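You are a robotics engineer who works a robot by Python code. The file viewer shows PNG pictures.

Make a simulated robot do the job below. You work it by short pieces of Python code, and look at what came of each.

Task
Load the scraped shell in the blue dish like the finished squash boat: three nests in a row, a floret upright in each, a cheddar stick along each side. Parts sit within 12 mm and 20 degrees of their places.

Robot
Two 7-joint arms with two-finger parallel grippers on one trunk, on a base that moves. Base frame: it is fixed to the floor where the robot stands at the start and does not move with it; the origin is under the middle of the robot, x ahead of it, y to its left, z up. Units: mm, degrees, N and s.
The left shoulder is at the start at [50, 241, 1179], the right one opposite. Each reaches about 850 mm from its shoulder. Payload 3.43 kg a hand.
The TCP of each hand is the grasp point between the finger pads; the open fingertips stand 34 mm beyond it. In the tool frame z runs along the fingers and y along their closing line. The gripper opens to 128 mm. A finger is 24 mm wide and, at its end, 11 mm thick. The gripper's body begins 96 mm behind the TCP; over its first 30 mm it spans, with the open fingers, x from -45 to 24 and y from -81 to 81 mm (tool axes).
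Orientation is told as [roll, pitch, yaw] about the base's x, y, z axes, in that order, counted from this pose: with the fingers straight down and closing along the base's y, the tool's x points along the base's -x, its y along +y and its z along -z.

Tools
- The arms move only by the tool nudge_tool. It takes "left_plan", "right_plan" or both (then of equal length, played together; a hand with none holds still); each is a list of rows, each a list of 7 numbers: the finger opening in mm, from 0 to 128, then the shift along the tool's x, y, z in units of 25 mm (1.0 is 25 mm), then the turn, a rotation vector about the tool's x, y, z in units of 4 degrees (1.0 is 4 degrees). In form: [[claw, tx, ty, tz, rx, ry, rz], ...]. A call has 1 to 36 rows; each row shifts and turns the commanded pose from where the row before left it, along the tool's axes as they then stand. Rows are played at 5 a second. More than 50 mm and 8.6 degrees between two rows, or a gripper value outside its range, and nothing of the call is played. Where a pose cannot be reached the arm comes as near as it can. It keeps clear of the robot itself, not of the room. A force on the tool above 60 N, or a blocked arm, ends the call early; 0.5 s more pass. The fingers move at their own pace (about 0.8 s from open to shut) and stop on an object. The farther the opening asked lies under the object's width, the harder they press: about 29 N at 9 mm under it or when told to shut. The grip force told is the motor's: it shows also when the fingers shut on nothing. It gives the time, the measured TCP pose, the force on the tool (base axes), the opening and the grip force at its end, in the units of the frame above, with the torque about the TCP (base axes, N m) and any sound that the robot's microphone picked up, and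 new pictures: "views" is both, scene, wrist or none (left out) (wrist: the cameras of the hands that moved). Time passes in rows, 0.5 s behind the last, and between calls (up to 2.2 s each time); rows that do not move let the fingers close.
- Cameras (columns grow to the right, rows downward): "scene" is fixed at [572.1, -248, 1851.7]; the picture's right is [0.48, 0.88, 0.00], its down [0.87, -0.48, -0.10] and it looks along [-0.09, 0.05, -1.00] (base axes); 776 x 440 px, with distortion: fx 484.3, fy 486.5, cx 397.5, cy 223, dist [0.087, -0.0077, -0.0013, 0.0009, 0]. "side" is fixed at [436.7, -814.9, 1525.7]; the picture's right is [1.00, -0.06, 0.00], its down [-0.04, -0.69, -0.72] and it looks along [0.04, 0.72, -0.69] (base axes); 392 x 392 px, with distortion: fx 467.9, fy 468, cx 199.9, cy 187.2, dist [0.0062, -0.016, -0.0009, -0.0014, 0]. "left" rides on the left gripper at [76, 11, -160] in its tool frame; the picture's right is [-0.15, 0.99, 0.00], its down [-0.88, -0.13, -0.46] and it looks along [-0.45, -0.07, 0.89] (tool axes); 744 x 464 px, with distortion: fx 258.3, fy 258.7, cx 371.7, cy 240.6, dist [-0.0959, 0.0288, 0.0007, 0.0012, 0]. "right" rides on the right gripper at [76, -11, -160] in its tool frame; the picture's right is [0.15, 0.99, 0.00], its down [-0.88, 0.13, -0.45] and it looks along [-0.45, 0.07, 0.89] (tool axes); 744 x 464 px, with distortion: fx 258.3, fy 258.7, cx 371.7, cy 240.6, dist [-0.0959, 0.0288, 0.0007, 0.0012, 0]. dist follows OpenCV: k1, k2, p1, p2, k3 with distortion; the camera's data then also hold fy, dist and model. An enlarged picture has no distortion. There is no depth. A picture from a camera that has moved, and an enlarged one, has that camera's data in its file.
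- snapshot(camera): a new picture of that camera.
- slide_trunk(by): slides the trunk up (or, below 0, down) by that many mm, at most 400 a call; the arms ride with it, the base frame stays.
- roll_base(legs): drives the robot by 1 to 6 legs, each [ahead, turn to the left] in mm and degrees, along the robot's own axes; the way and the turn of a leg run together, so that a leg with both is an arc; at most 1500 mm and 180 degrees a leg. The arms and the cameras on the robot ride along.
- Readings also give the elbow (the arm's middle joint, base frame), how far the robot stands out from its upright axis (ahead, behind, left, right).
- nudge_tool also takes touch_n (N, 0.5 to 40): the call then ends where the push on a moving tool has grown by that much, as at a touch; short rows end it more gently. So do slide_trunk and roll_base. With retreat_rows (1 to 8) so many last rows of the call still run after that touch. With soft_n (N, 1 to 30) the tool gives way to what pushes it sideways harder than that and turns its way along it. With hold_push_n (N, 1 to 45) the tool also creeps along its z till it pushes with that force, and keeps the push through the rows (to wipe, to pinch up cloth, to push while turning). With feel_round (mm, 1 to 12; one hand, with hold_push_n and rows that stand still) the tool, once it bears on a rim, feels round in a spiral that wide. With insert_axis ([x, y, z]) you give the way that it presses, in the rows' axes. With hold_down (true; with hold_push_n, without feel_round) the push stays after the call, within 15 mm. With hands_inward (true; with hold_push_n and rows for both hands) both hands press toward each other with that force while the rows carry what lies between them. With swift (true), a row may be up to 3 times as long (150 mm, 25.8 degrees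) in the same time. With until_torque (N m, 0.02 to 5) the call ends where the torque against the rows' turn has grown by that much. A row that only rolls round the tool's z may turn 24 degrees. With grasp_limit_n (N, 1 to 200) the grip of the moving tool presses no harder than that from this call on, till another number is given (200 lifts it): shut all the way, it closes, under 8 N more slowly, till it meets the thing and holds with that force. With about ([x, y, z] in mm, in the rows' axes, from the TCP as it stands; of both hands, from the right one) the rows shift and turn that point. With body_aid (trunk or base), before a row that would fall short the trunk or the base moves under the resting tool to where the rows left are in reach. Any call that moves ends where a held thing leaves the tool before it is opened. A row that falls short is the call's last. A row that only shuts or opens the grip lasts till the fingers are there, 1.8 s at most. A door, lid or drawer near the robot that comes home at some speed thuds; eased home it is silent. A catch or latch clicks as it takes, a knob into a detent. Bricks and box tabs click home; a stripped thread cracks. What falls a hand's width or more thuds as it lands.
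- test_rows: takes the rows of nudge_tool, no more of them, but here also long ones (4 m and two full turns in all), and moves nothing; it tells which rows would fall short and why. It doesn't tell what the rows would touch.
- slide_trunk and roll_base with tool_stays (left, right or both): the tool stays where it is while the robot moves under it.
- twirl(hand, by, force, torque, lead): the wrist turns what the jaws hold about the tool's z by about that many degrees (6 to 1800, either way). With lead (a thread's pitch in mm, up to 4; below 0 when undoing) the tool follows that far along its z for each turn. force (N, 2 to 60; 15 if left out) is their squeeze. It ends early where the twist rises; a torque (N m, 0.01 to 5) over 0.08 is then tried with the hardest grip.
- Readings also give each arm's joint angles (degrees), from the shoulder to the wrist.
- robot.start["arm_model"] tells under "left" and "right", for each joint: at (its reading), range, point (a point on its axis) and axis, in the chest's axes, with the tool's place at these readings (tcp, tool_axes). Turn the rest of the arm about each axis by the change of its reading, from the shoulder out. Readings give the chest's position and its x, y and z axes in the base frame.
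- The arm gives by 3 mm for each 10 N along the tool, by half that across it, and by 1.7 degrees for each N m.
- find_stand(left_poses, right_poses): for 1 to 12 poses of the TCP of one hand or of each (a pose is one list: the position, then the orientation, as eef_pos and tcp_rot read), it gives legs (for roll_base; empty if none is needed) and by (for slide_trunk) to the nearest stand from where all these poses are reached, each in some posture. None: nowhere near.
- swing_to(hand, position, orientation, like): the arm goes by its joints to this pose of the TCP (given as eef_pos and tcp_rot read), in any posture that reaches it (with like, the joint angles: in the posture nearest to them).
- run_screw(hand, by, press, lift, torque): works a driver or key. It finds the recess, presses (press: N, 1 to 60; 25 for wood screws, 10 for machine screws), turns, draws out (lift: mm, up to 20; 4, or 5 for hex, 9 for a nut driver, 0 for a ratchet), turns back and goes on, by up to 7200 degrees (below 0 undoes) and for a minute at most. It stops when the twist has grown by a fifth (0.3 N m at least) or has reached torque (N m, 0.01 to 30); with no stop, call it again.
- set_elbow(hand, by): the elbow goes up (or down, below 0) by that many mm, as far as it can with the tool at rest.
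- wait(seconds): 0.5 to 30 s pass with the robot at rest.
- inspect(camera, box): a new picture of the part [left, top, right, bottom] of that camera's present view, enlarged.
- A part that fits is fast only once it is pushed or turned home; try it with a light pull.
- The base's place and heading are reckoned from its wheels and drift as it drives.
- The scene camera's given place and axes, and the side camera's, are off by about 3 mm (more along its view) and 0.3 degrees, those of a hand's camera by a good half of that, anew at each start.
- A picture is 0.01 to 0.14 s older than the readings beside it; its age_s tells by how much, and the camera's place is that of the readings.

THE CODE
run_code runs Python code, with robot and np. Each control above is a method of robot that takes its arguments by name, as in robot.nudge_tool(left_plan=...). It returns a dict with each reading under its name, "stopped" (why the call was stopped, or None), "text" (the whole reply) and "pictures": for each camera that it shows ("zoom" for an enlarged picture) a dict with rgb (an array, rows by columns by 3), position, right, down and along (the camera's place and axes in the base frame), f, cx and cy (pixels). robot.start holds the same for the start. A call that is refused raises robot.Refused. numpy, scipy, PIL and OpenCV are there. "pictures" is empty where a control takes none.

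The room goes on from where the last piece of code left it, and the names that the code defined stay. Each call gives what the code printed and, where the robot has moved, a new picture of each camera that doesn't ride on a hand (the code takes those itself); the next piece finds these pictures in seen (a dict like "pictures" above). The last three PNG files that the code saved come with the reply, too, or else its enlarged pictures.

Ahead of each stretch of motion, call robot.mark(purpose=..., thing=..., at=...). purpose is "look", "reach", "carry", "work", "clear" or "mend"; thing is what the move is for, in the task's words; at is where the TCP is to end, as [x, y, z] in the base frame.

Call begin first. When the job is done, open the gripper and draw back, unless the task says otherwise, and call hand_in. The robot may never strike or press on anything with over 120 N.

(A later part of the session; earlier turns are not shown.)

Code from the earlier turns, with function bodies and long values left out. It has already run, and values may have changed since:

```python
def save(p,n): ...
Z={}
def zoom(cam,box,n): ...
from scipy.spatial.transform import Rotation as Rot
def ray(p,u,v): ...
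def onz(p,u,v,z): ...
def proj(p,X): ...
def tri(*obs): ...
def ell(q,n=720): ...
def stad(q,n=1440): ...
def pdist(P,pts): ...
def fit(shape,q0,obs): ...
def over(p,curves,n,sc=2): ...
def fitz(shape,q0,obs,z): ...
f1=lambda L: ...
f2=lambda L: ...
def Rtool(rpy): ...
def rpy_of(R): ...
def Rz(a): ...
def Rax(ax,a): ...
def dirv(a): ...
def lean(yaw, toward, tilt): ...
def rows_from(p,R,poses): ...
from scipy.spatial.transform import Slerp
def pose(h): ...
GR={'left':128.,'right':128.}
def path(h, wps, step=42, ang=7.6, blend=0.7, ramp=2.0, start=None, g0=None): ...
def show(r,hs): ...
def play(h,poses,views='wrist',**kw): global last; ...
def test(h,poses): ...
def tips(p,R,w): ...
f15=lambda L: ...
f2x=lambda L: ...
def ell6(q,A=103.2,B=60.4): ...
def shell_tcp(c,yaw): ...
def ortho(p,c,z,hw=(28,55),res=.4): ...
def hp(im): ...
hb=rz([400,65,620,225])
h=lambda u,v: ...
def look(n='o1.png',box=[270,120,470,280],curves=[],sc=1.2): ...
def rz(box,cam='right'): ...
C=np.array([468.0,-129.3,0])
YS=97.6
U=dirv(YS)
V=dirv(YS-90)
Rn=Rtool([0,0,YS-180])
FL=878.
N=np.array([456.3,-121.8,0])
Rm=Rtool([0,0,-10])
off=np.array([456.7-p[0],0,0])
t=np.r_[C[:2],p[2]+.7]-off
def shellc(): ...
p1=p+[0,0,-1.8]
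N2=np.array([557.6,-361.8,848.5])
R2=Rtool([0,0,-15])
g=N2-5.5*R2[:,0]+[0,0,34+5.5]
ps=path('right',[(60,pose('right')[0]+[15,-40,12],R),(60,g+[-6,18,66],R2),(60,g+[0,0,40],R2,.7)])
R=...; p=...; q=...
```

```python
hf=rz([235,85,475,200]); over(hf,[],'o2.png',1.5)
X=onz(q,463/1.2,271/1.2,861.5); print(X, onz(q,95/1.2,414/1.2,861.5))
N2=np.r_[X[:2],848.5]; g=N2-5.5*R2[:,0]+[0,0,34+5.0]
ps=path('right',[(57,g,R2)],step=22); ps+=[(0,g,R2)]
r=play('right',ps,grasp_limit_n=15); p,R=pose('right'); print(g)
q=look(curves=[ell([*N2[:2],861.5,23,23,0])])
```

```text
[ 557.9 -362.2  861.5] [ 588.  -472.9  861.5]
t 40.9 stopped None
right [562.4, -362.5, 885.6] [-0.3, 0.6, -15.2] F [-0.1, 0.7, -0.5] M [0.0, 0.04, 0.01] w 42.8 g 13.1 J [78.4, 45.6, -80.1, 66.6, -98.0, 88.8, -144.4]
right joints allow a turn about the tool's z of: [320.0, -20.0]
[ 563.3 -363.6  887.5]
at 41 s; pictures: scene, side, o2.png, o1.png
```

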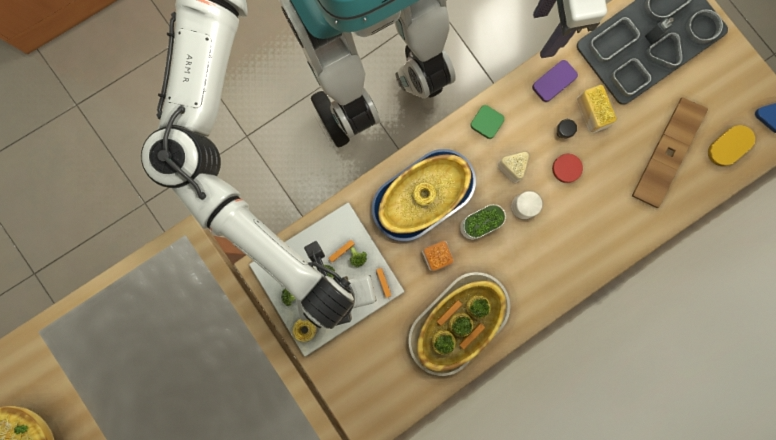

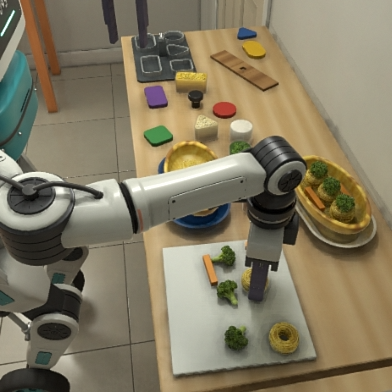

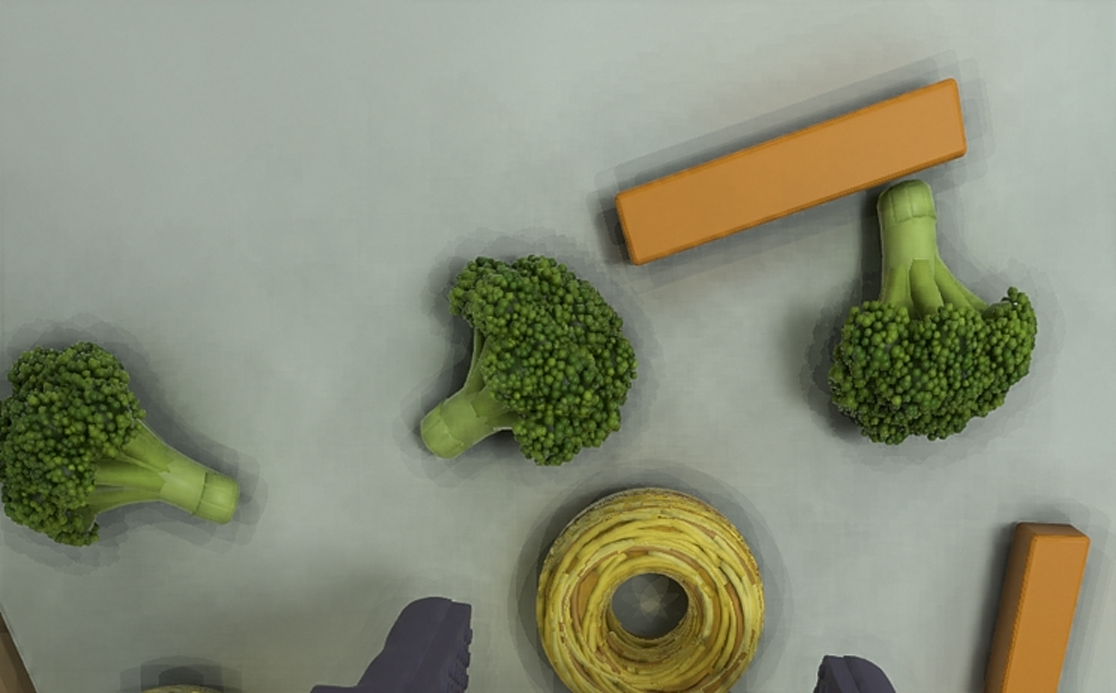

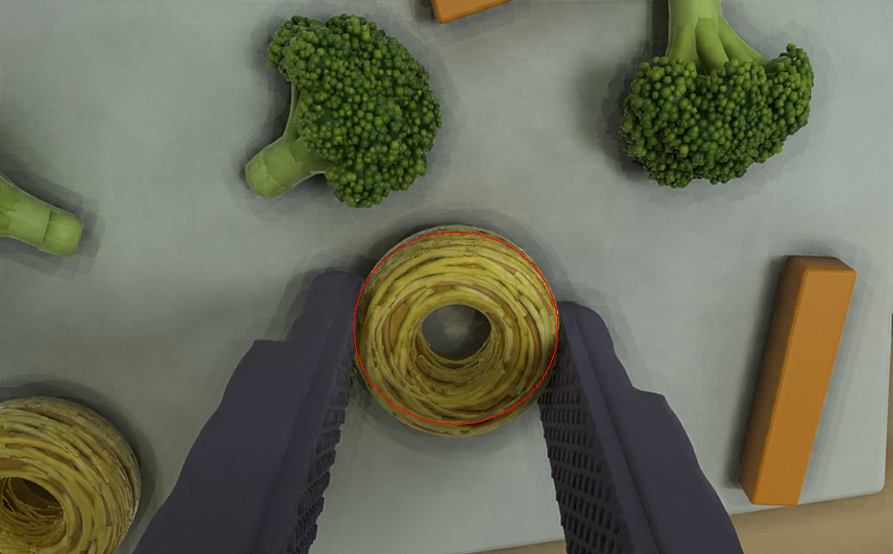

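```python
p,R=pose('right'); nrel=R.T@(np.r_[N2[:2],861.5]-p); nrel[1]=0; print(nrel)
T=C+48.5*U+[0,0,FL+13]; t=T-Rn@nrel
robot.mark(purpose='carry',thing='nest',at=list(map(float,t)))
ps=path('right',[(0,p+[-4,8,62],Rz(-4)@R,.7),(0,(p+t)/2*[1,1,0]+[0,0,972],Rtool([0,0,-48])),(0,t+[1,-10,56],Rz(3)@Rn),(0,t+[0,0,27],Rn,.5)],step=36)
if test('right',ps):
    r=play('right',ps); p,R=pose('right'); print(t)
    q=look(box=[240,70,500,310],curves=shellc()+[ell([*(p+R@nrel),23,23,0]),ell([*C[:2],891,23,23,0])],sc=1.5)
```

```text
[ 4.1  0.  24.1]
15 every row is in reach
t 44.2 stopped None
right [460.0, -86.1, 943.0] [0.5, -0.1, -82.0] F [-0.3, 0.5, -0.5] M [-0.01, 0.01, 0.01] w 42.8 g 13.1 J [83.8, 26.0, -80.8, 96.3, -95.2, 96.9, -28.5]
right joints allow a turn about the tool's z of: [200.0, -140.0]
[462.1 -85.3 915.1]
at 44 s; pictures: scene, side, o1.png
```

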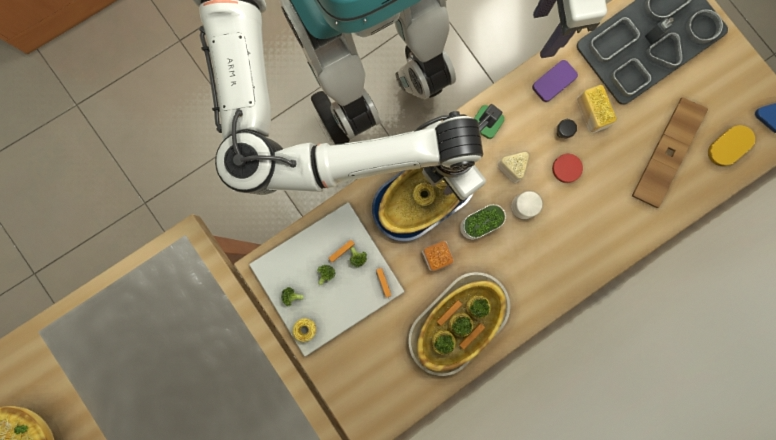

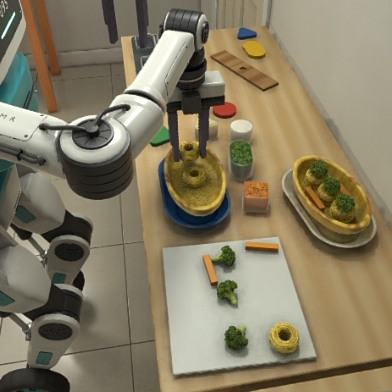

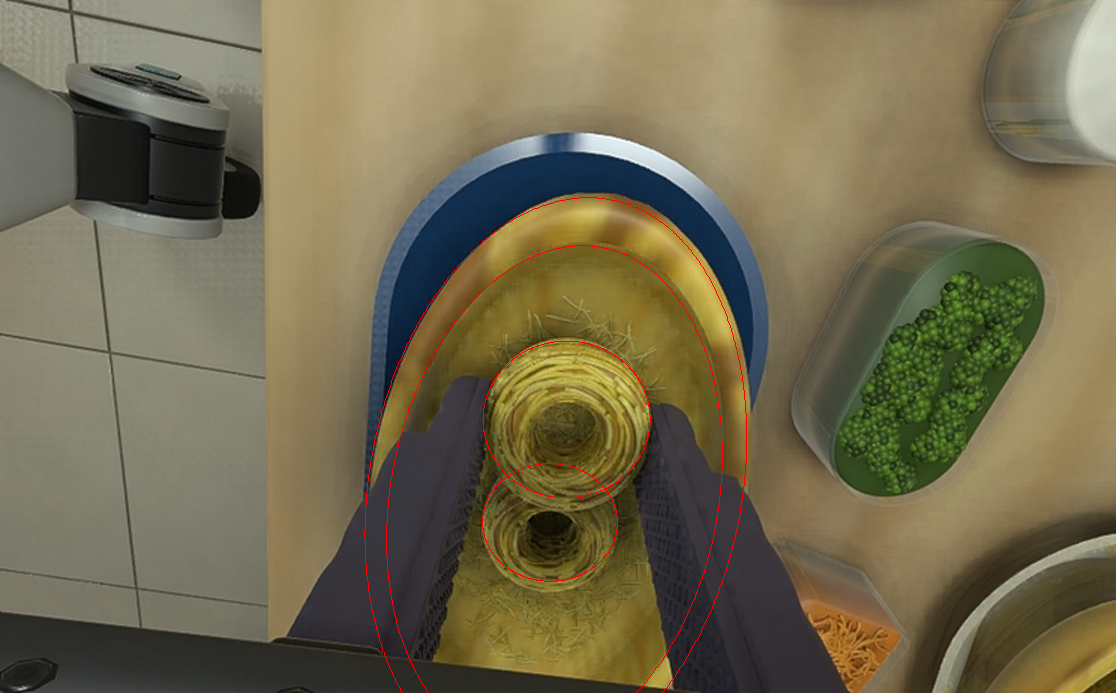

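```python
p,R=pose('right'); tt=t+[-.5,0,-1.5]
ps=[(0,p+(tt-p)*np.array([min(1,2.5*s),min(1,2.5*s),s]),Rn) for s in np.linspace(0,1,8)[1:]]
r=play('right',ps,touch_n=3); p,R=pose('right'); print(t)
q=look(box=[240,70,500,310],curves=shellc()+[ell([*(p+R@nrel),23,23,0]),ell([*C[:2],891,23,23,0])],sc=1.5)
```

```text
t 45.9 stopped None
right [459.6, -86.5, 914.9] [0.1, 0.2, -82.5] F [1.7, -0.6, 1.8] M [-0.02, -0.02, 0.01] w 42.8 g 13.3 J [81.0, 25.8, -82.4, 95.6, -97.5, 94.2, -28.5]
right joints allow a turn about the tool's z of: [200.0, -140.0]
[462.1 -85.3 915.1]
at 46 s; pictures: scene, side, o1.png
```

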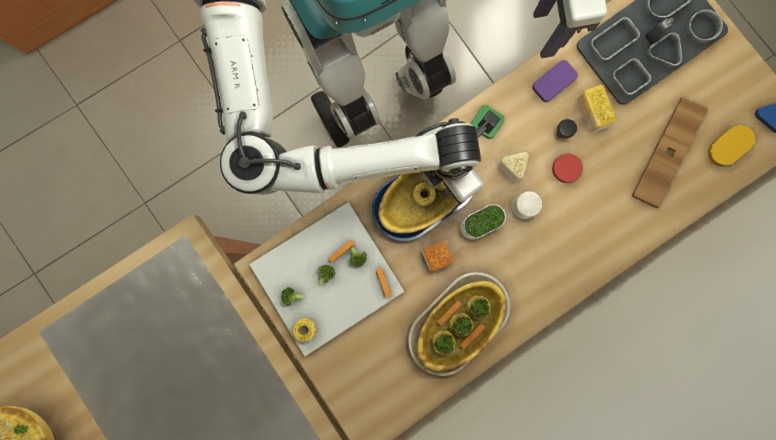

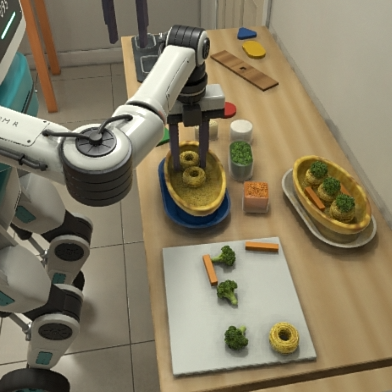

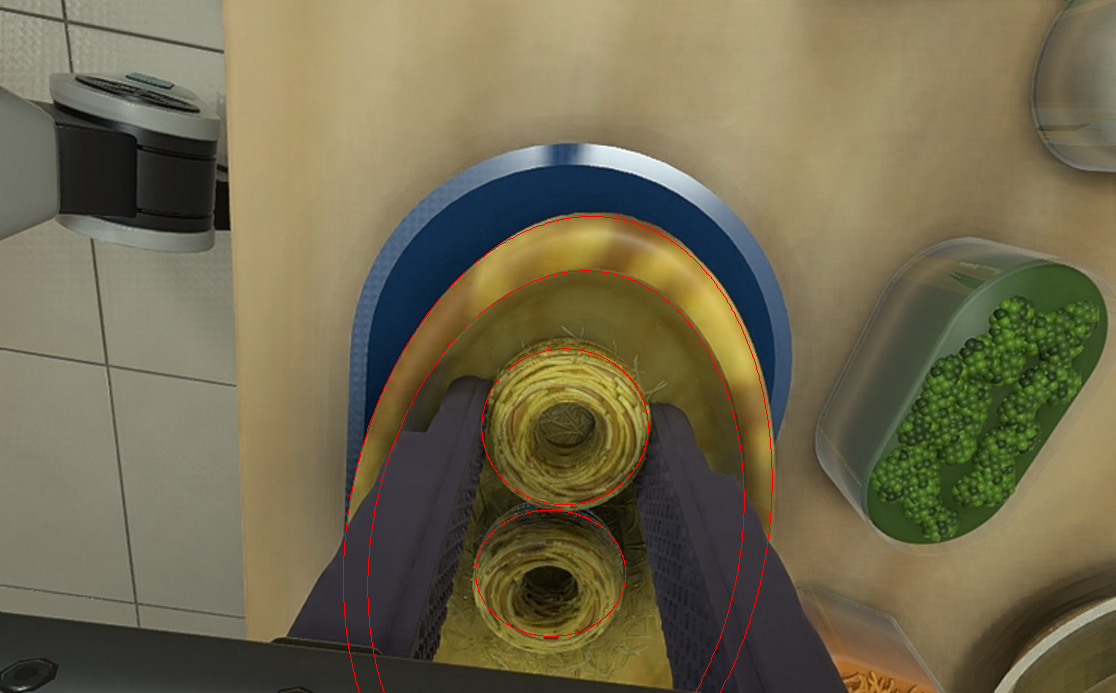

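```python
p,R=pose('right'); p1=p+[3.0,1.0,0.3]
N3=np.array([588.2,-470.,848.5]); R3=Rn; g=N3+5.0*R3[:,0]+[0,0,34+6.5]
robot.mark(purpose='clear',thing='nest',at=list(map(float,p1+[0,0,48])))
ps=[(0,p1,R),(48,p1,R),(48,p1,R)]+path('right',[(52,p1+[0,0,48],R)],start=(p1,R),g0=48,step=26,ramp=1.5)
r=play('right',ps,views='none')
robot.mark(purpose='reach',thing='nest',at=list(map(float,g)))
ps=path('right',[(60,pose('right')[0]+[12,-40,12],R),(60,g+[-6,20,70],R3),(60,g+[0,0,40],R3,.7)])
if test('right',ps+[(60,g,R3)]):
    r=play('right',ps); p,R=pose('right'); print(g)
    q=look(curves=[ell([*N3[:2],861.5,23,23,0])]+tips(p,R,r['right_gripper_width']))
    zs=robot.inspect(camera='scene',box=[360,140,490,250])['pictures']['zoom'];over(zs,[],'o3.png',1)
```

```text
t 48.1 stopped None
right [464.1, -82.7, 964.3] [-0.2, 0.4, -82.4] F [0.0, 0.4, 0.2] M [0.0, 0.01, -0.04] w 51.5 g 0.1 J [85.5, 24.8, -79.4, 94.3, -93.2, 98.7, -28.6]
right joints allow a turn about the tool's z of: [200.0, -140.0]
14 every row is in reach
t 51.2 stopped None
right [587.1, -467.9, 927.2] [0.1, -0.3, -82.4] F [0.0, 0.6, 0.6] M [-0.03, -0.01, 0.0] w 59.8 g 0.1 J [84.4, 43.4, -78.5, 42.8, -98.6, 92.1, -98.8]
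right joints allow a turn about the tool's z of: [270.0, -70.0]
[ 587.5 -465.   889. ]
at 51 s; pictures: scene, side, o1.png, o3.png
```

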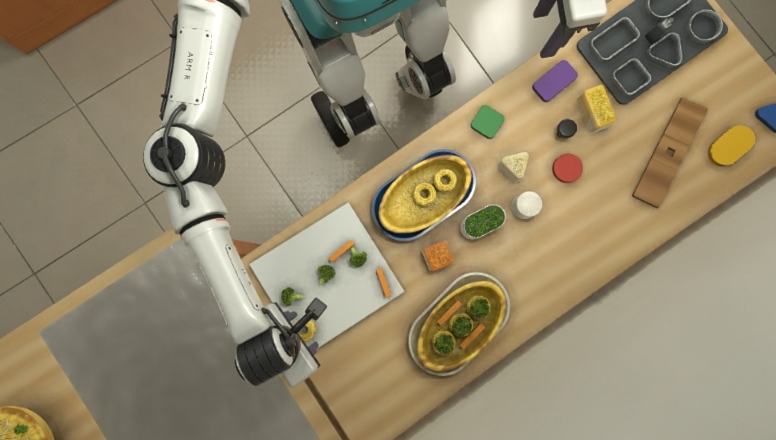

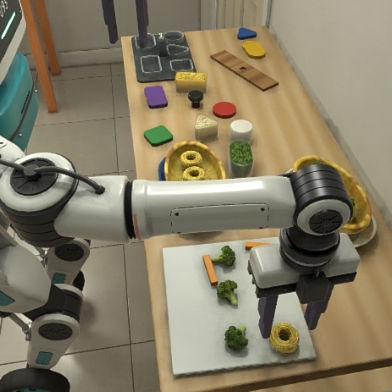

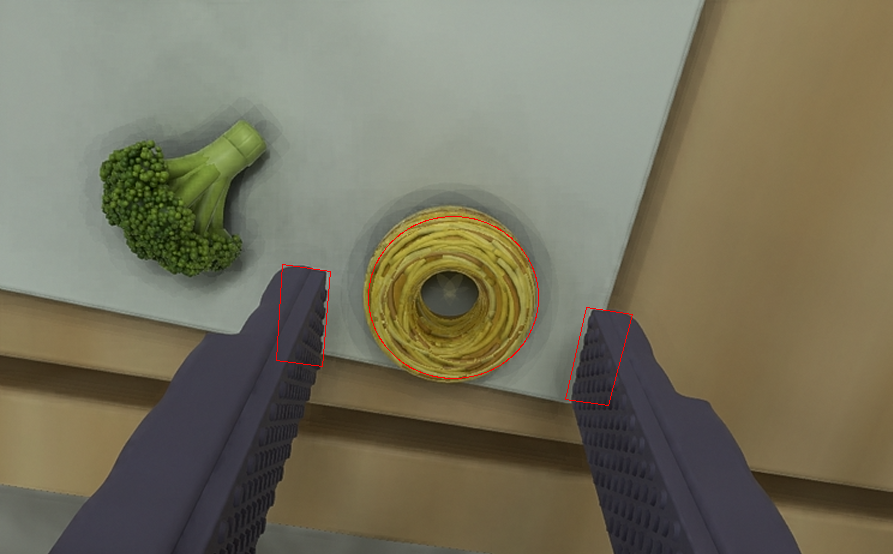

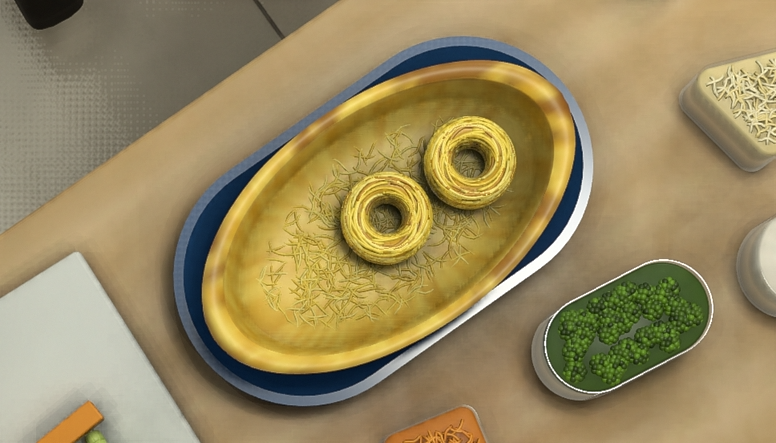

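```python
hf3=q
bs=np.array([3.1,-1.4,0])
def uv(X): return np.round([(X-C)@U,(X-C)@V],1)
print([uv(onz(zs,*k,891)+bs) for k in [(386.5,218),(469.5,163)]])
X=onz(q,451/1.2,295/1.2,861.5); print(X)
N3=np.r_[X[:2],848.5]; g=N3+4.5*R3[:,0]+[0,0,34+5.5]
ps=path('right',[(57,g,R3)],step=22); ps+=[(0,g,R3)]
r=play('right',ps,grasp_limit_n=15); p,R=pose('right'); print(g)
q=look(curves=[ell([*N3[:2],861.5,23,23,0])])
nrel=R.T@(np.r_[N3[:2],861.5]-p); print(nrel)
```

```text
[array([-0.2, -0.2]), array([49.5,  2. ])]
[ 587.3 -468.7  861.5]
t 53.5 stopped None
right [586.2, -462.3, 887.8] [0.0, 0.1, -82.5] F [0.2, 1.0, 0.1] M [0.01, 0.0, 0.02] w 43.0 g 13.8 J [80.3, 43.3, -78.5, 43.1, -98.2, 88.1, -98.3]
right joints allow a turn about the tool's z of: [270.0, -70.0]
[ 586.7 -464.2  888. ]
[-6.5  0.2 26.3]
at 54 s; pictures: scene, side, o1.png
```

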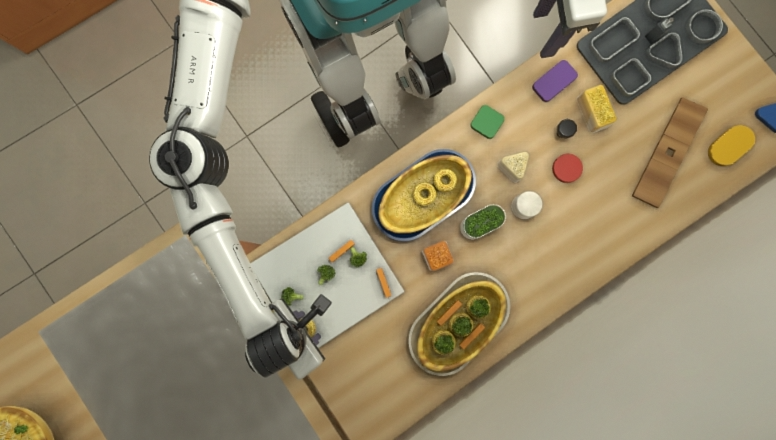

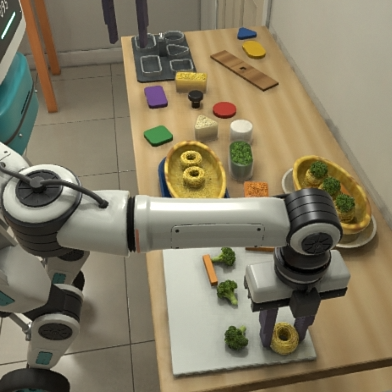

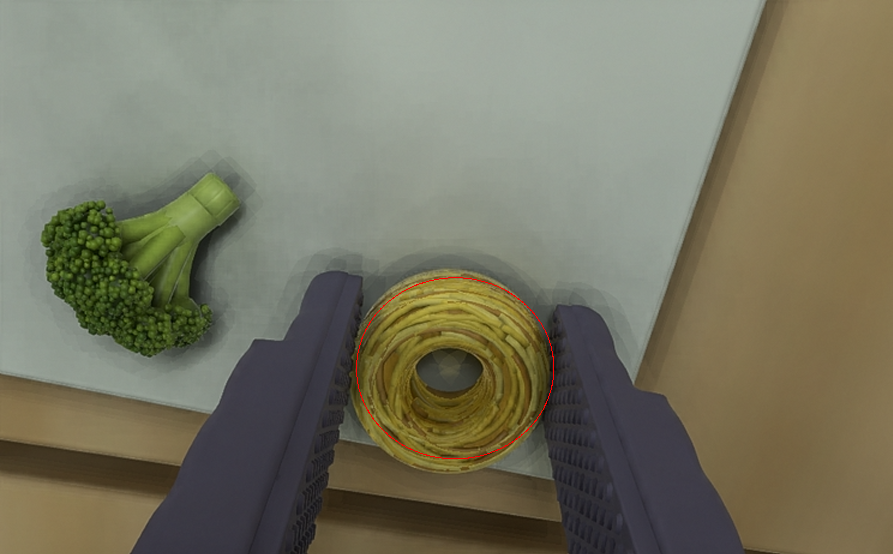

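```python
hf3b=q
p,R=pose('right'); nrel=np.array([-7.0,0,26.3])
T=C-48.5*U+[0,0,FL+13]; t=T-Rn@nrel
robot.mark(purpose='carry',thing='nest',at=list(map(float,t)))
ps=path('right',[(0,p+[-5,12,62],R,.7),(0,t+[5,-16,56],Rn),(0,t+[0,0,27],Rn,.5)],step=36)
if test('right',ps):
    r=play('right',ps); p,R=pose('right'); print(t)
    q=look(box=[240,70,500,310],curves=shellc()+[ell([*(p+R@nrel),23,23,0]),ell([*C[:2],891,23,23,0])],sc=1.5)
```

```text
15 every row is in reach
t 56.8 stopped None
right [473.4, -171.6, 945.6] [0.0, 0.1, -82.4] F [-0.4, -0.1, -0.1] M [-0.01, 0.01, 0.0] w 43.0 g 13.8 J [81.2, 38.1, -77.8, 98.3, -95.8, 97.6, -38.5]
right joints allow a turn about the tool's z of: [210.0, -130.0]
[ 473.5 -170.4  917.3]
at 57 s; pictures: scene, side, o1.png
```

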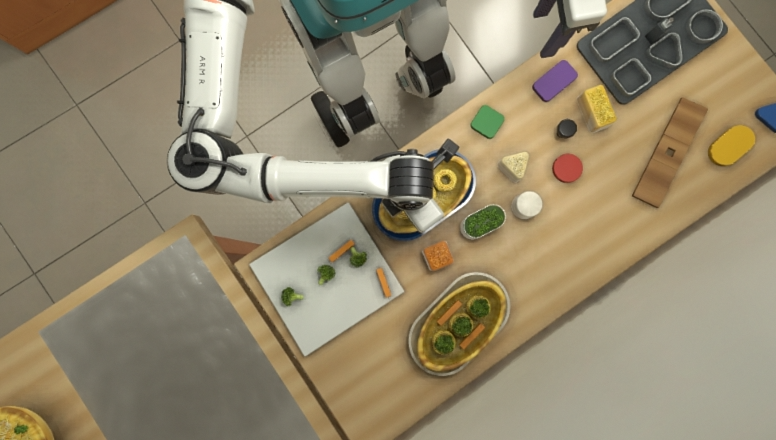

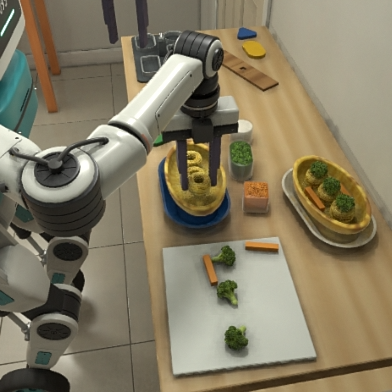

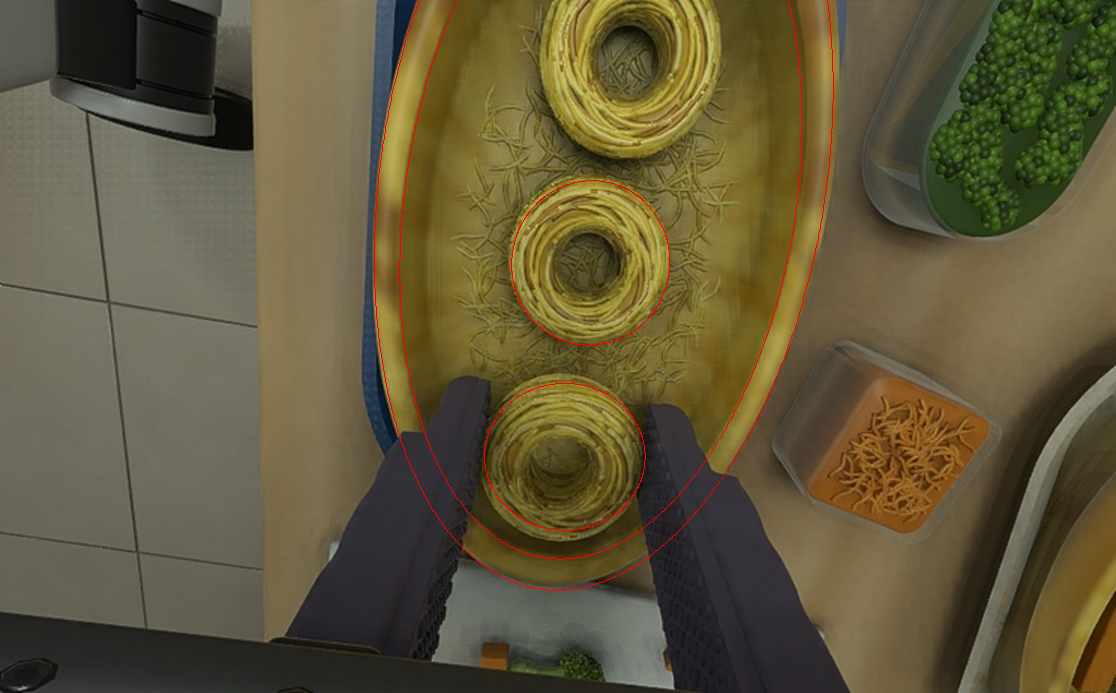

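```python
NL=onz(q,*h(631,62),891); print('left nest',NL,uv(NL)); NM=onz(q,*h(589,260),891); print('mid',NM,uv(NM))
p,R=pose('right'); tt=np.r_[p[:2]+[0,.5],t[2]-1.0]
ps=[(0,p+(tt-p)*s,Rn) for s in np.linspace(0,1,8)[1:]]
r=play('right',ps,touch_n=3); p,R=pose('right'); print(t, uv(p+R@nrel))
q=look(box=[240,70,500,310],curves=shellc()+[ell([*(p+R@nrel),23,23,0]),ell([*C[:2],891,23,23,0])],sc=1.5)
a,b,c,d=Z['s_f12'],Z['d_f12'],Z['s_f3'],Z['d_f3']
k12=lambda u,v:((u+.5)/1.2-.5,(v+.5)/1.2-.5)
def shift(p,dv): q=dict(p); q['position']=np.array(p['position'])+dv; return q
a=shift(a,[2,-.5,0]);c=shift(c,[2,-.8,0]);b=shift(b,[.5,1,0]);d=shift(d,[.5,1,0])
FS={}
for n,tip,neck,cr in [
 ('F1',[(a,431,111),(b,119,132),(hb,*h(315,176)),(hf,*h(906,200))],[(a,440,136),(b,150,124),(hb,*h(365,188)),(hf,*h(909,258))],[(a,467,177),(b,201,107),(hb,*h(457,195)),(hf,*h(930,368))]),
 ('F2',[(a,239,317),(b,234,354),(hb,*h(271,622)),(hf,*h(443,433))],[(a,252,294),(b,219,326),(hb,*h(273,590)),(hf,*h(480,410))],[(a,276,254),(b,194,279),(hb,*h(271,520)),(hf,*h(548,358))]),
 ('F3',[(c,337,164),(d,122,157),(hf,*h(219,498)),(hf3,*k12(245,141)),(hf3b,*k12(215,197))],[(c,310,160),(hf,*h(168,477)),(hf3,*k12(218,161)),(hf3b,*k12(180,224))],[(c,253,158),(d,92,197),(hf,*h(65,443)),(hf3,*k12(160,215)),(hf3b,*k12(112,285))])]:
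    T_,e1=tri(*tip);N_,e2=tri(*neck);C_,e3=tri(*cr); s=T_-C_; L=np.linalg.norm(s); s/=L
    s2=(T_-N_)/np.linalg.norm(T_-N_)
    print(n,T_,e1,N_,e2,C_,e3,'L %.1f az %.1f dip %.1f'%(L,np.degrees(np.arctan2(s[1],s[0])),np.degrees(np.arcsin(-s[2]))),'stem az %.1f dip %.1f'%(np.degrees(np.arctan2(s2[1],s2[0])),np.degrees(np.arcsin(-s2[2]))))
    FS[n]=(C_,T_)
```

```text
left nest [463.3 -77.7 891. ] [51.8  2.2]
mid [ 467.1 -127.6  891. ] [ 1.8 -0.7]
t 58.7 stopped None
right [474.3, -171.4, 916.3] [0.0, 0.1, -82.5] F [0.4, -0.3, 0.2] M [0.05, 0.0, 0.0] w 43.0 g 13.6 J [78.5, 38.0, -79.3, 97.9, -98.4, 94.6, -38.9]
right joints allow a turn about the tool's z of: [210.0, -130.0]
[ 473.5 -170.4  917.3] [-49.5   0.7]
F1 [ 490.9 -308.7  855.9] [0.7, 0.5, 1.0, 0.4] [ 500.4 -309.2  860.4] [1.0, 1.2, 1.3, 0.7] [ 517.7 -306.7  865.2] [1.7, 1.3, 1.8, 0.5] L 28.5 az -175.7 dip 18.9 stem az 177.0 dip 25.1
F2 [ 520.3 -398.6  857.3] [0.5, 0.4, 0.1, 0.2] [ 516.2 -390.4  860.8] [0.0, 0.3, 0.1, 0.3] [ 508.6 -375.5  864.6] [1.0, 0.9, 1.4, 0.5] L 26.9 az -63.0 dip 15.8 stem az -63.5 dip 20.9
F3 [ 527.1 -445.   857.5] [1.1, 0.7, 0.4, 0.8, 0.8] [ 521.8 -450.5  864.5] [1.0, 1.0, 0.4, 0.4] [ 512.2 -465.9  869.8] [1.3, 1.6, 0.1, 1.1, 1.6] L 28.5 az 54.5 dip 25.6 stem az 46.2 dip 42.1
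at 59 s; pictures: scene, side, o1.png
```

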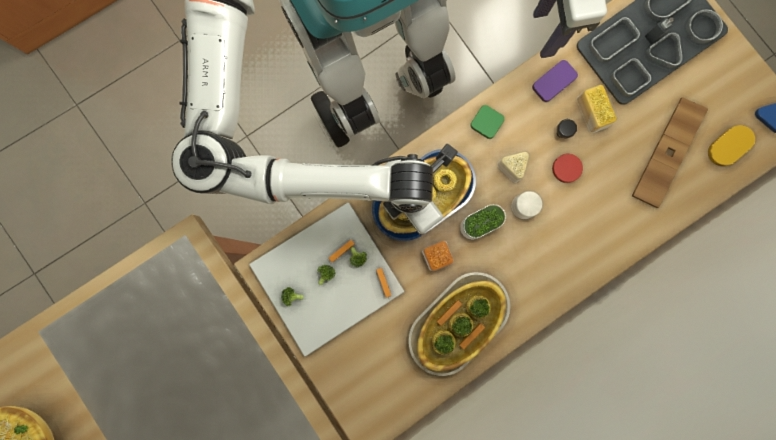

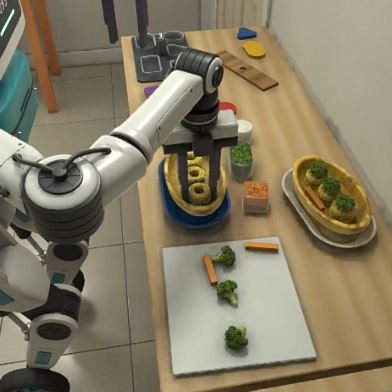

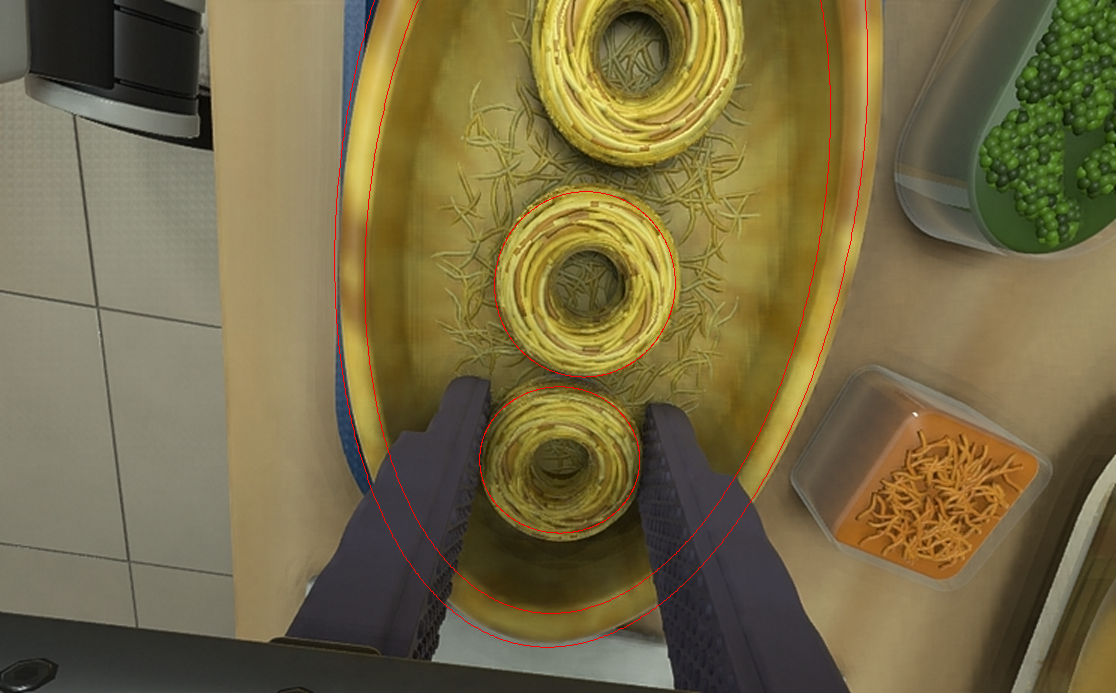

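```python
FP={'F1':(np.array([517.7,-307.2,865.4]),182.,21.),'F2':(np.array([508.6,-375.5,865.]),297.,19.),'F3':(np.array([512.3,-465.7,868.5]),54.,26.)}
def fgrasp(n,alpha,xs,depth=8.,xo=1.0):
    c,az,dip=FP[n]; yaw=az if xs<0 else az-180
    Rg=lean(yaw,az,alpha); crel=np.array([xo*(-xs),0,34-depth])   # crown centre in the tool frame
    s=np.cos(np.radians(dip))*dirv(az)+[0,0,-np.sin(np.radians(dip))]
    return c-Rg@crel,Rg,crel,Rg.T@s
def fplace(srel,xs):
    beta=np.degrees(np.arctan2(abs(srel[0]),srel[2]))
    return lean(YS-180,YS if xs<0 else YS+180,beta),beta
p,R=pose('right'); p1=p+[0,0,-.5]
robot.mark(purpose='clear',thing='nest',at=list(map(float,p1+[0,0,48])))
ps=[(48,p1,R),(48,p1,R)]+path('right',[(52,p1+[0,0,48],R)],start=(p1,R),g0=48,step=26,ramp=1.5)
r=play('right',ps,views='none')
for n,al,xs,u in [('F1',22,-1,0),('F1',28,-1,0),('F3',42,1,-49),('F2',34,-1,50)]:
    g,Rg,crel,srel=fgrasp(n,al,xs); Rp,beta=fplace(srel,xs); t=C+u*U+[0,0,918]-Rp@crel
    print(n,g,'beta',beta,Rp@srel,'low corner',min((g+Rg@[x,0,34])[2] for x in(12,-12)))
    test('right',[(50,g-45*Rg[:,2],Rg),(50,g,Rg),(0,g+[0,0,60],Rg),(0,t+[0,0,45],Rp),(0,t,Rp)])
```

```text
t 61.2 stopped None
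right [476.0, -168.5, 963.8] [0.0, 0.1, -82.4] F [0.4, 0.1, 0.5] M [-0.01, -0.02, -0.01] w 51.1 g 0.1 J [83.0, 37.3, -76.6, 97.5, -94.3, 99.6, -38.3]
right joints allow a turn about the tool's z of: [210.0, -130.0]
F1 [ 526.5 -306.9  889.9] beta 47.00000000000001 [ 0. -0. -1.] low corner 853.8618566358907
5 every row is in reach
F1 [ 529.  -306.8  888.8] beta 41.0 [ 0. -0. -1.] low corner 853.1722320664837
5 every row is in reach
F3 [ 502.5 -479.2  888.5] beta 22.000000000000007 [ 0. -0. -1.] low corner 855.1944047262334
5 every row is in reach
F2 [ 502.4 -363.3  887.1] beta 36.999999999999986 [-0. -0. -1.] low corner 852.2165774813814
5 every row is in reach
at 61 s; pictures: scene, side
```

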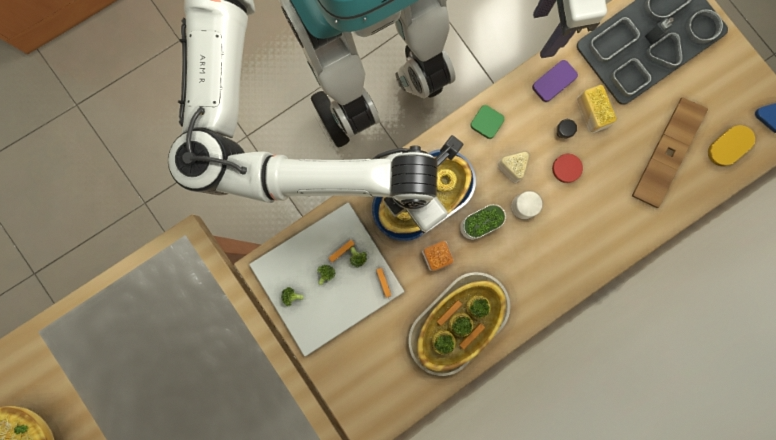

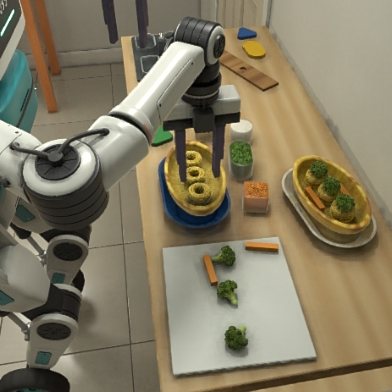

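```python
g,Rg,crel,srel=fgrasp('F2',34,-1)
robot.mark(purpose='reach',thing='floret',at=list(map(float,g)))
p,R=pose('right')
ps=path('right',[(54,g-45*Rg[:,2]+[0,18,36],Slerp([0,1],Rot.from_matrix([R,Rg]))(.85).as_matrix()),(54,g-38*Rg[:,2],Rg,.7)])
def fl_curves(c,s):
    e1=np.cross(s,[0,0,1.]) if abs(s[2])<.99 else np.array([1.,0,0]); e1/=np.linalg.norm(e1); e2=np.cross(s,e1); t=np.linspace(0,2*np.pi,60)[:,None]
    return [c+18*(np.cos(t)*e1+np.sin(t)*e2),np.array([c,c+31*s]),[c]]
if test('right',ps):
    r=play('right',ps); p,R=pose('right'); print(g-38*Rg[:,2])
    q=look(curves=fl_curves(FP['F2'][0],Rg@srel)+tips(p,R,r['right_gripper_width']),sc=1.5)
```

```text
8 every row is in reach
t 63.3 stopped None
right [491.1, -346.7, 920.2] [-0.2, -34.1, -62.9] F [0.4, -0.3, -0.6] M [0.04, 0.0, -0.01] w 54.0 g 0.1 J [86.5, 51.4, -97.3, 109.0, -124.5, 99.3, -59.1]
right joints allow a turn about the tool's z of: [240.0, -120.0]
[ 492.7 -344.4  918.6]
at 63 s; pictures: scene, side, o1.png
```

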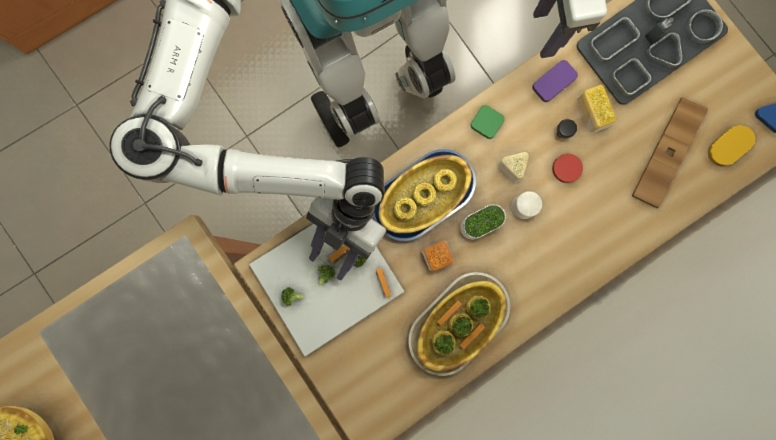

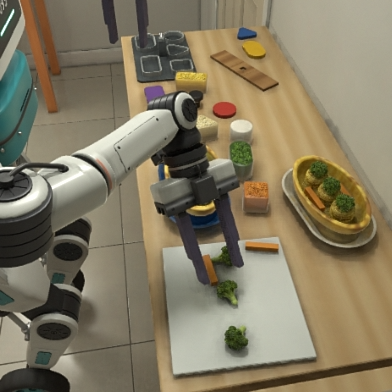

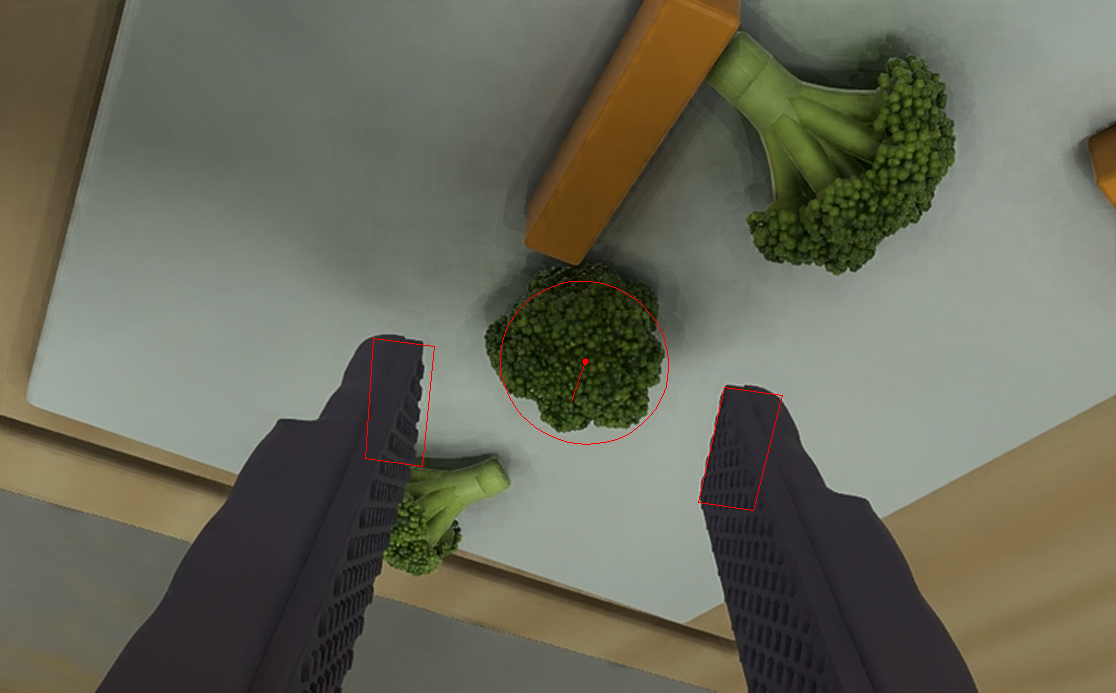

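```python
hg=q
print((proj(hg,[[484.3,-360.3,860.7],[495.4,-357.8,860.7]])+.5)*1.5-.5)
print(tri((a,288,168),(hb,*h(194,427)),(hf,*h(619,198)),(hg,*h(527,243))))
print(tri((a,308,193),(hb,*h(245,429)),(hf,*h(636,264)),(hg,*h(579,265))))
print('F2c',tri((a,276,254),(b,194,279),(hb,*h(271,520)),(hf,*h(548,358)),(hg,*h(577,348))))
print('F1t',tri((a,431,111),(hb,*h(315,176)),(hf,*h(906,200)),(hg,*h(735,64))),'F1n',tri((a,440,136),(hb,*h(365,188)),(hf,*h(909,258)),(hg,*h(778,103))),'F1c',tri((a,467,177),(b,201,107),(hb,*h(457,195)),(hf,*h(930,368)),(hg,*h(868,180))))
print('F3t',tri((c,337,164),(hf,*h(219,498)),(hf3,*k12(245,141)),(hg,*h(495,475))),'F3n',tri((c,310,160),(hf,*h(168,477)),(hf3,*k12(218,161)),(hg,*h(460,485))))
```

```text
[[528.5 256. ]
 [582.8 274.2]]
(array([ 484.4, -360.3,  858. ]), [0.2, 1.0, 0.3, 0.8])
(array([ 495.2, -358.1,  858.8]), [0.2, 1.0, 0.1, 0.7])
F2c (array([ 508.3, -375.5,  863.2]), [1.1, 1.7, 1.0, 0.6, 1.9])
F1t (array([ 490.8, -308.3,  853.9]), [0.9, 1.5, 0.3, 0.7]) F1n (array([ 500.2, -308.5,  856.8]), [1.7, 2.0, 0.3, 1.2]) F1c (array([ 518. , -306.2,  863.8]), [2.3, 1.0, 1.4, 0.6, 0.8])
F3t (array([ 527. , -445.9,  853.8]), [1.1, 1.3, 1.3, 0.7]) F3n (array([ 521.2, -453. ,  856.3]), [1.5, 1.9, 1.3, 1.4])
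at 63 s; pictures: none, as the robot has not moved
```

```python
FP['F2']=(np.array([508.0,-375.7,863.4]),297.,19.)
FP['F1']=(np.array([518.0,-307.0,863.8]),182.,20.)
FP['F3']=(np.array([512.3,-465.7,866.5]),54.,24.)
g,Rg,crel,srel=fgrasp('F2',34,-1,xo=2.)
ps=path('right',[(52,g,Rg)],step=20); ps+=[(0,g,Rg)]
r=play('right',ps,grasp_limit_n=12); p,R=pose('right'); print(g, R.T@(FP['F2'][0]-p))
q=look(curves=fl_curves(FP['F2'][0],Rg@srel)+tips(p,R,r['right_gripper_width']),sc=1.5)
zd=robot.inspect(camera='side',box=[195,255,265,325])['pictures']['zoom'];over(zd,[],'o2.png',2)
```

```text
t 65.7 stopped None
right [500.3, -364.3, 885.4] [-0.2, -34.1, -62.9] F [1.1, 0.1, -0.2] M [-0.03, -0.02, -0.01] w 36.9 g 11.0 J [83.1, 51.7, -99.1, 105.0, -128.0, 94.0, -60.1]
right joints allow a turn about the tool's z of: [260.0, -120.0]
[ 502.2 -364.2  886.1] [ 1.   1.8 25.9]
at 66 s; pictures: scene, side, o1.png, o2.png
```

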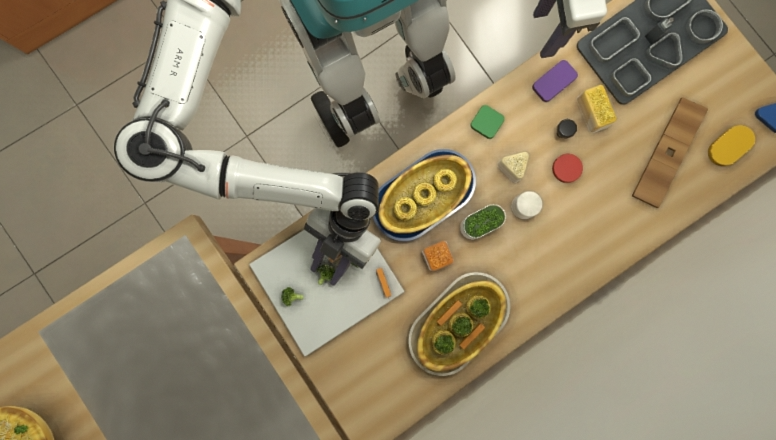

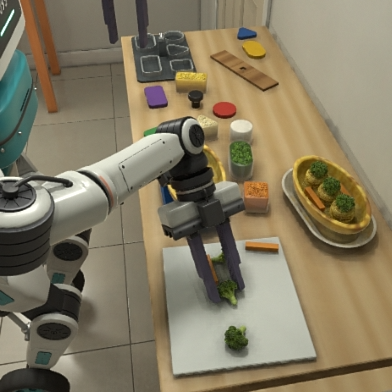

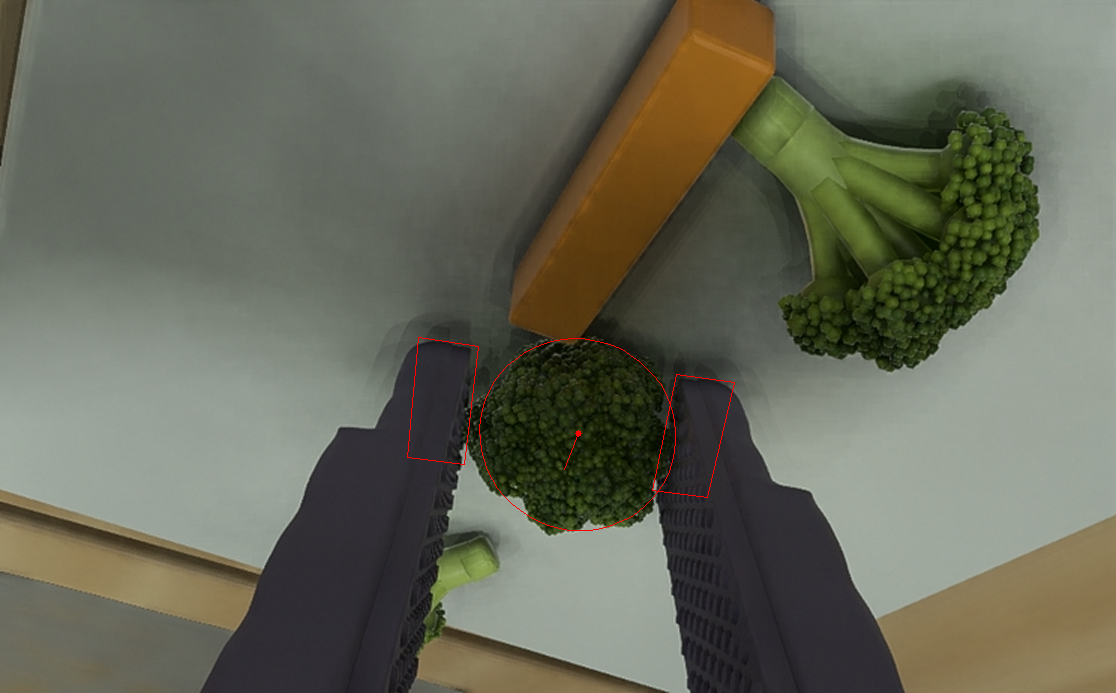

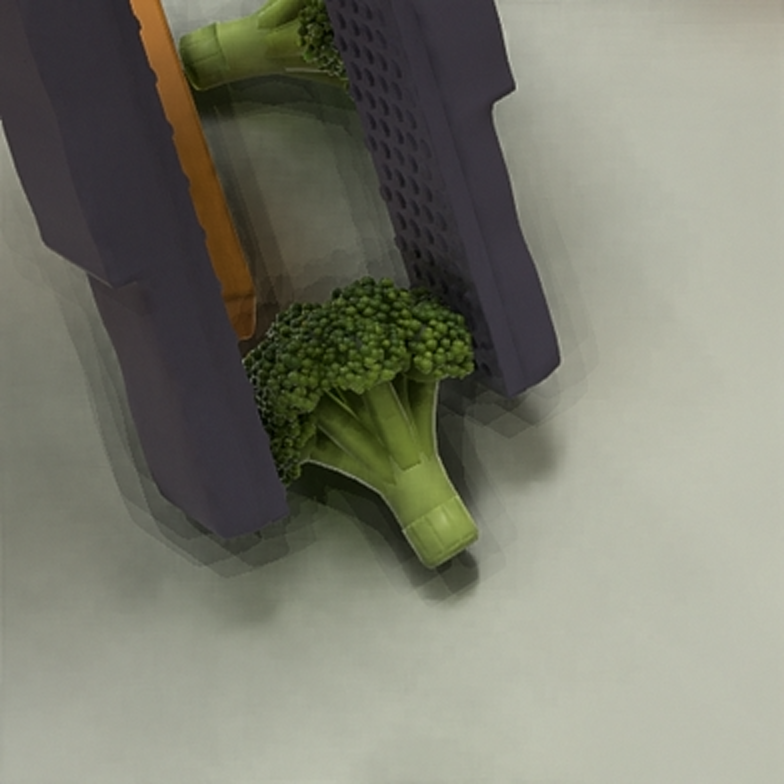

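```python
def mix(Ra,Rb,s): return Slerp([0,1],Rot.from_matrix([Ra,Rb]))(s).as_matrix()
p,R=pose('right'); crel=R.T@(FP['F2'][0]-p); crel[1]=0; srel=R.T@(Rg@srel)
Rp,beta=fplace(srel,-1); NL=np.array([463.3,-78.8,0])
def carry_f(c0,R,Rp,N,crel,zend=947):
    c1=c0+[0,0,55]+.05*(N-c0)*[1,1,0]; c2=(c0+N)/2*[1,1,0]+[0,0,962]; c3=N+[0,0,968]-.03*(N-c0)*[1,1,0]; c4=N+[0,0,zend]
    Rs=[mix(R,Rp,.08),mix(R,Rp,.55),mix(R,Rp,.98),Rp]
    return path('right',[(0,c-S@crel,S,k) for c,S,k in zip([c1,c2,c3,c4],Rs,[.7,1,1,.5])],step=36)
robot.mark(purpose='carry',thing='floret',at=list(map(float,NL+[0,0,916]-Rp@crel)))
ps=carry_f(FP['F2'][0],R,Rp,NL,crel)
if test('right',ps):
    r=play('right',ps); p,R=pose('right'); print(p+R@crel)
    q=look(curves=fl_curves(p+R@crel,R@srel)+[ell([*NL[:2],891,23,23,0]),ell([*NL[:2],904,10,10,0])],sc=1.5)
    zd=robot.inspect(camera='side',box=[155,110,235,190])['pictures']['zoom'];over(zd,[],'o2.png',2)
    zs=robot.inspect(camera='scene',box=[400,140,490,220])['pictures']['zoom'];over(zs,[],'o3.png',1)
```

```text
15 every row is in reach
t 69.1 stopped None
right [466.3, -92.9, 965.9] [0.4, 36.9, -82.1] F [-0.5, 0.3, -0.9] M [0.02, -0.03, 0.0] w 36.9 g 11.3 J [75.4, 45.3, -73.9, 96.7, -71.7, 72.1, -51.2]
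right joints allow a turn about the tool's z of: [230.0, -120.0]
[464.2 -76.7 945.8]
at 69 s; pictures: scene, side, o1.png, o2.png, o3.png
```

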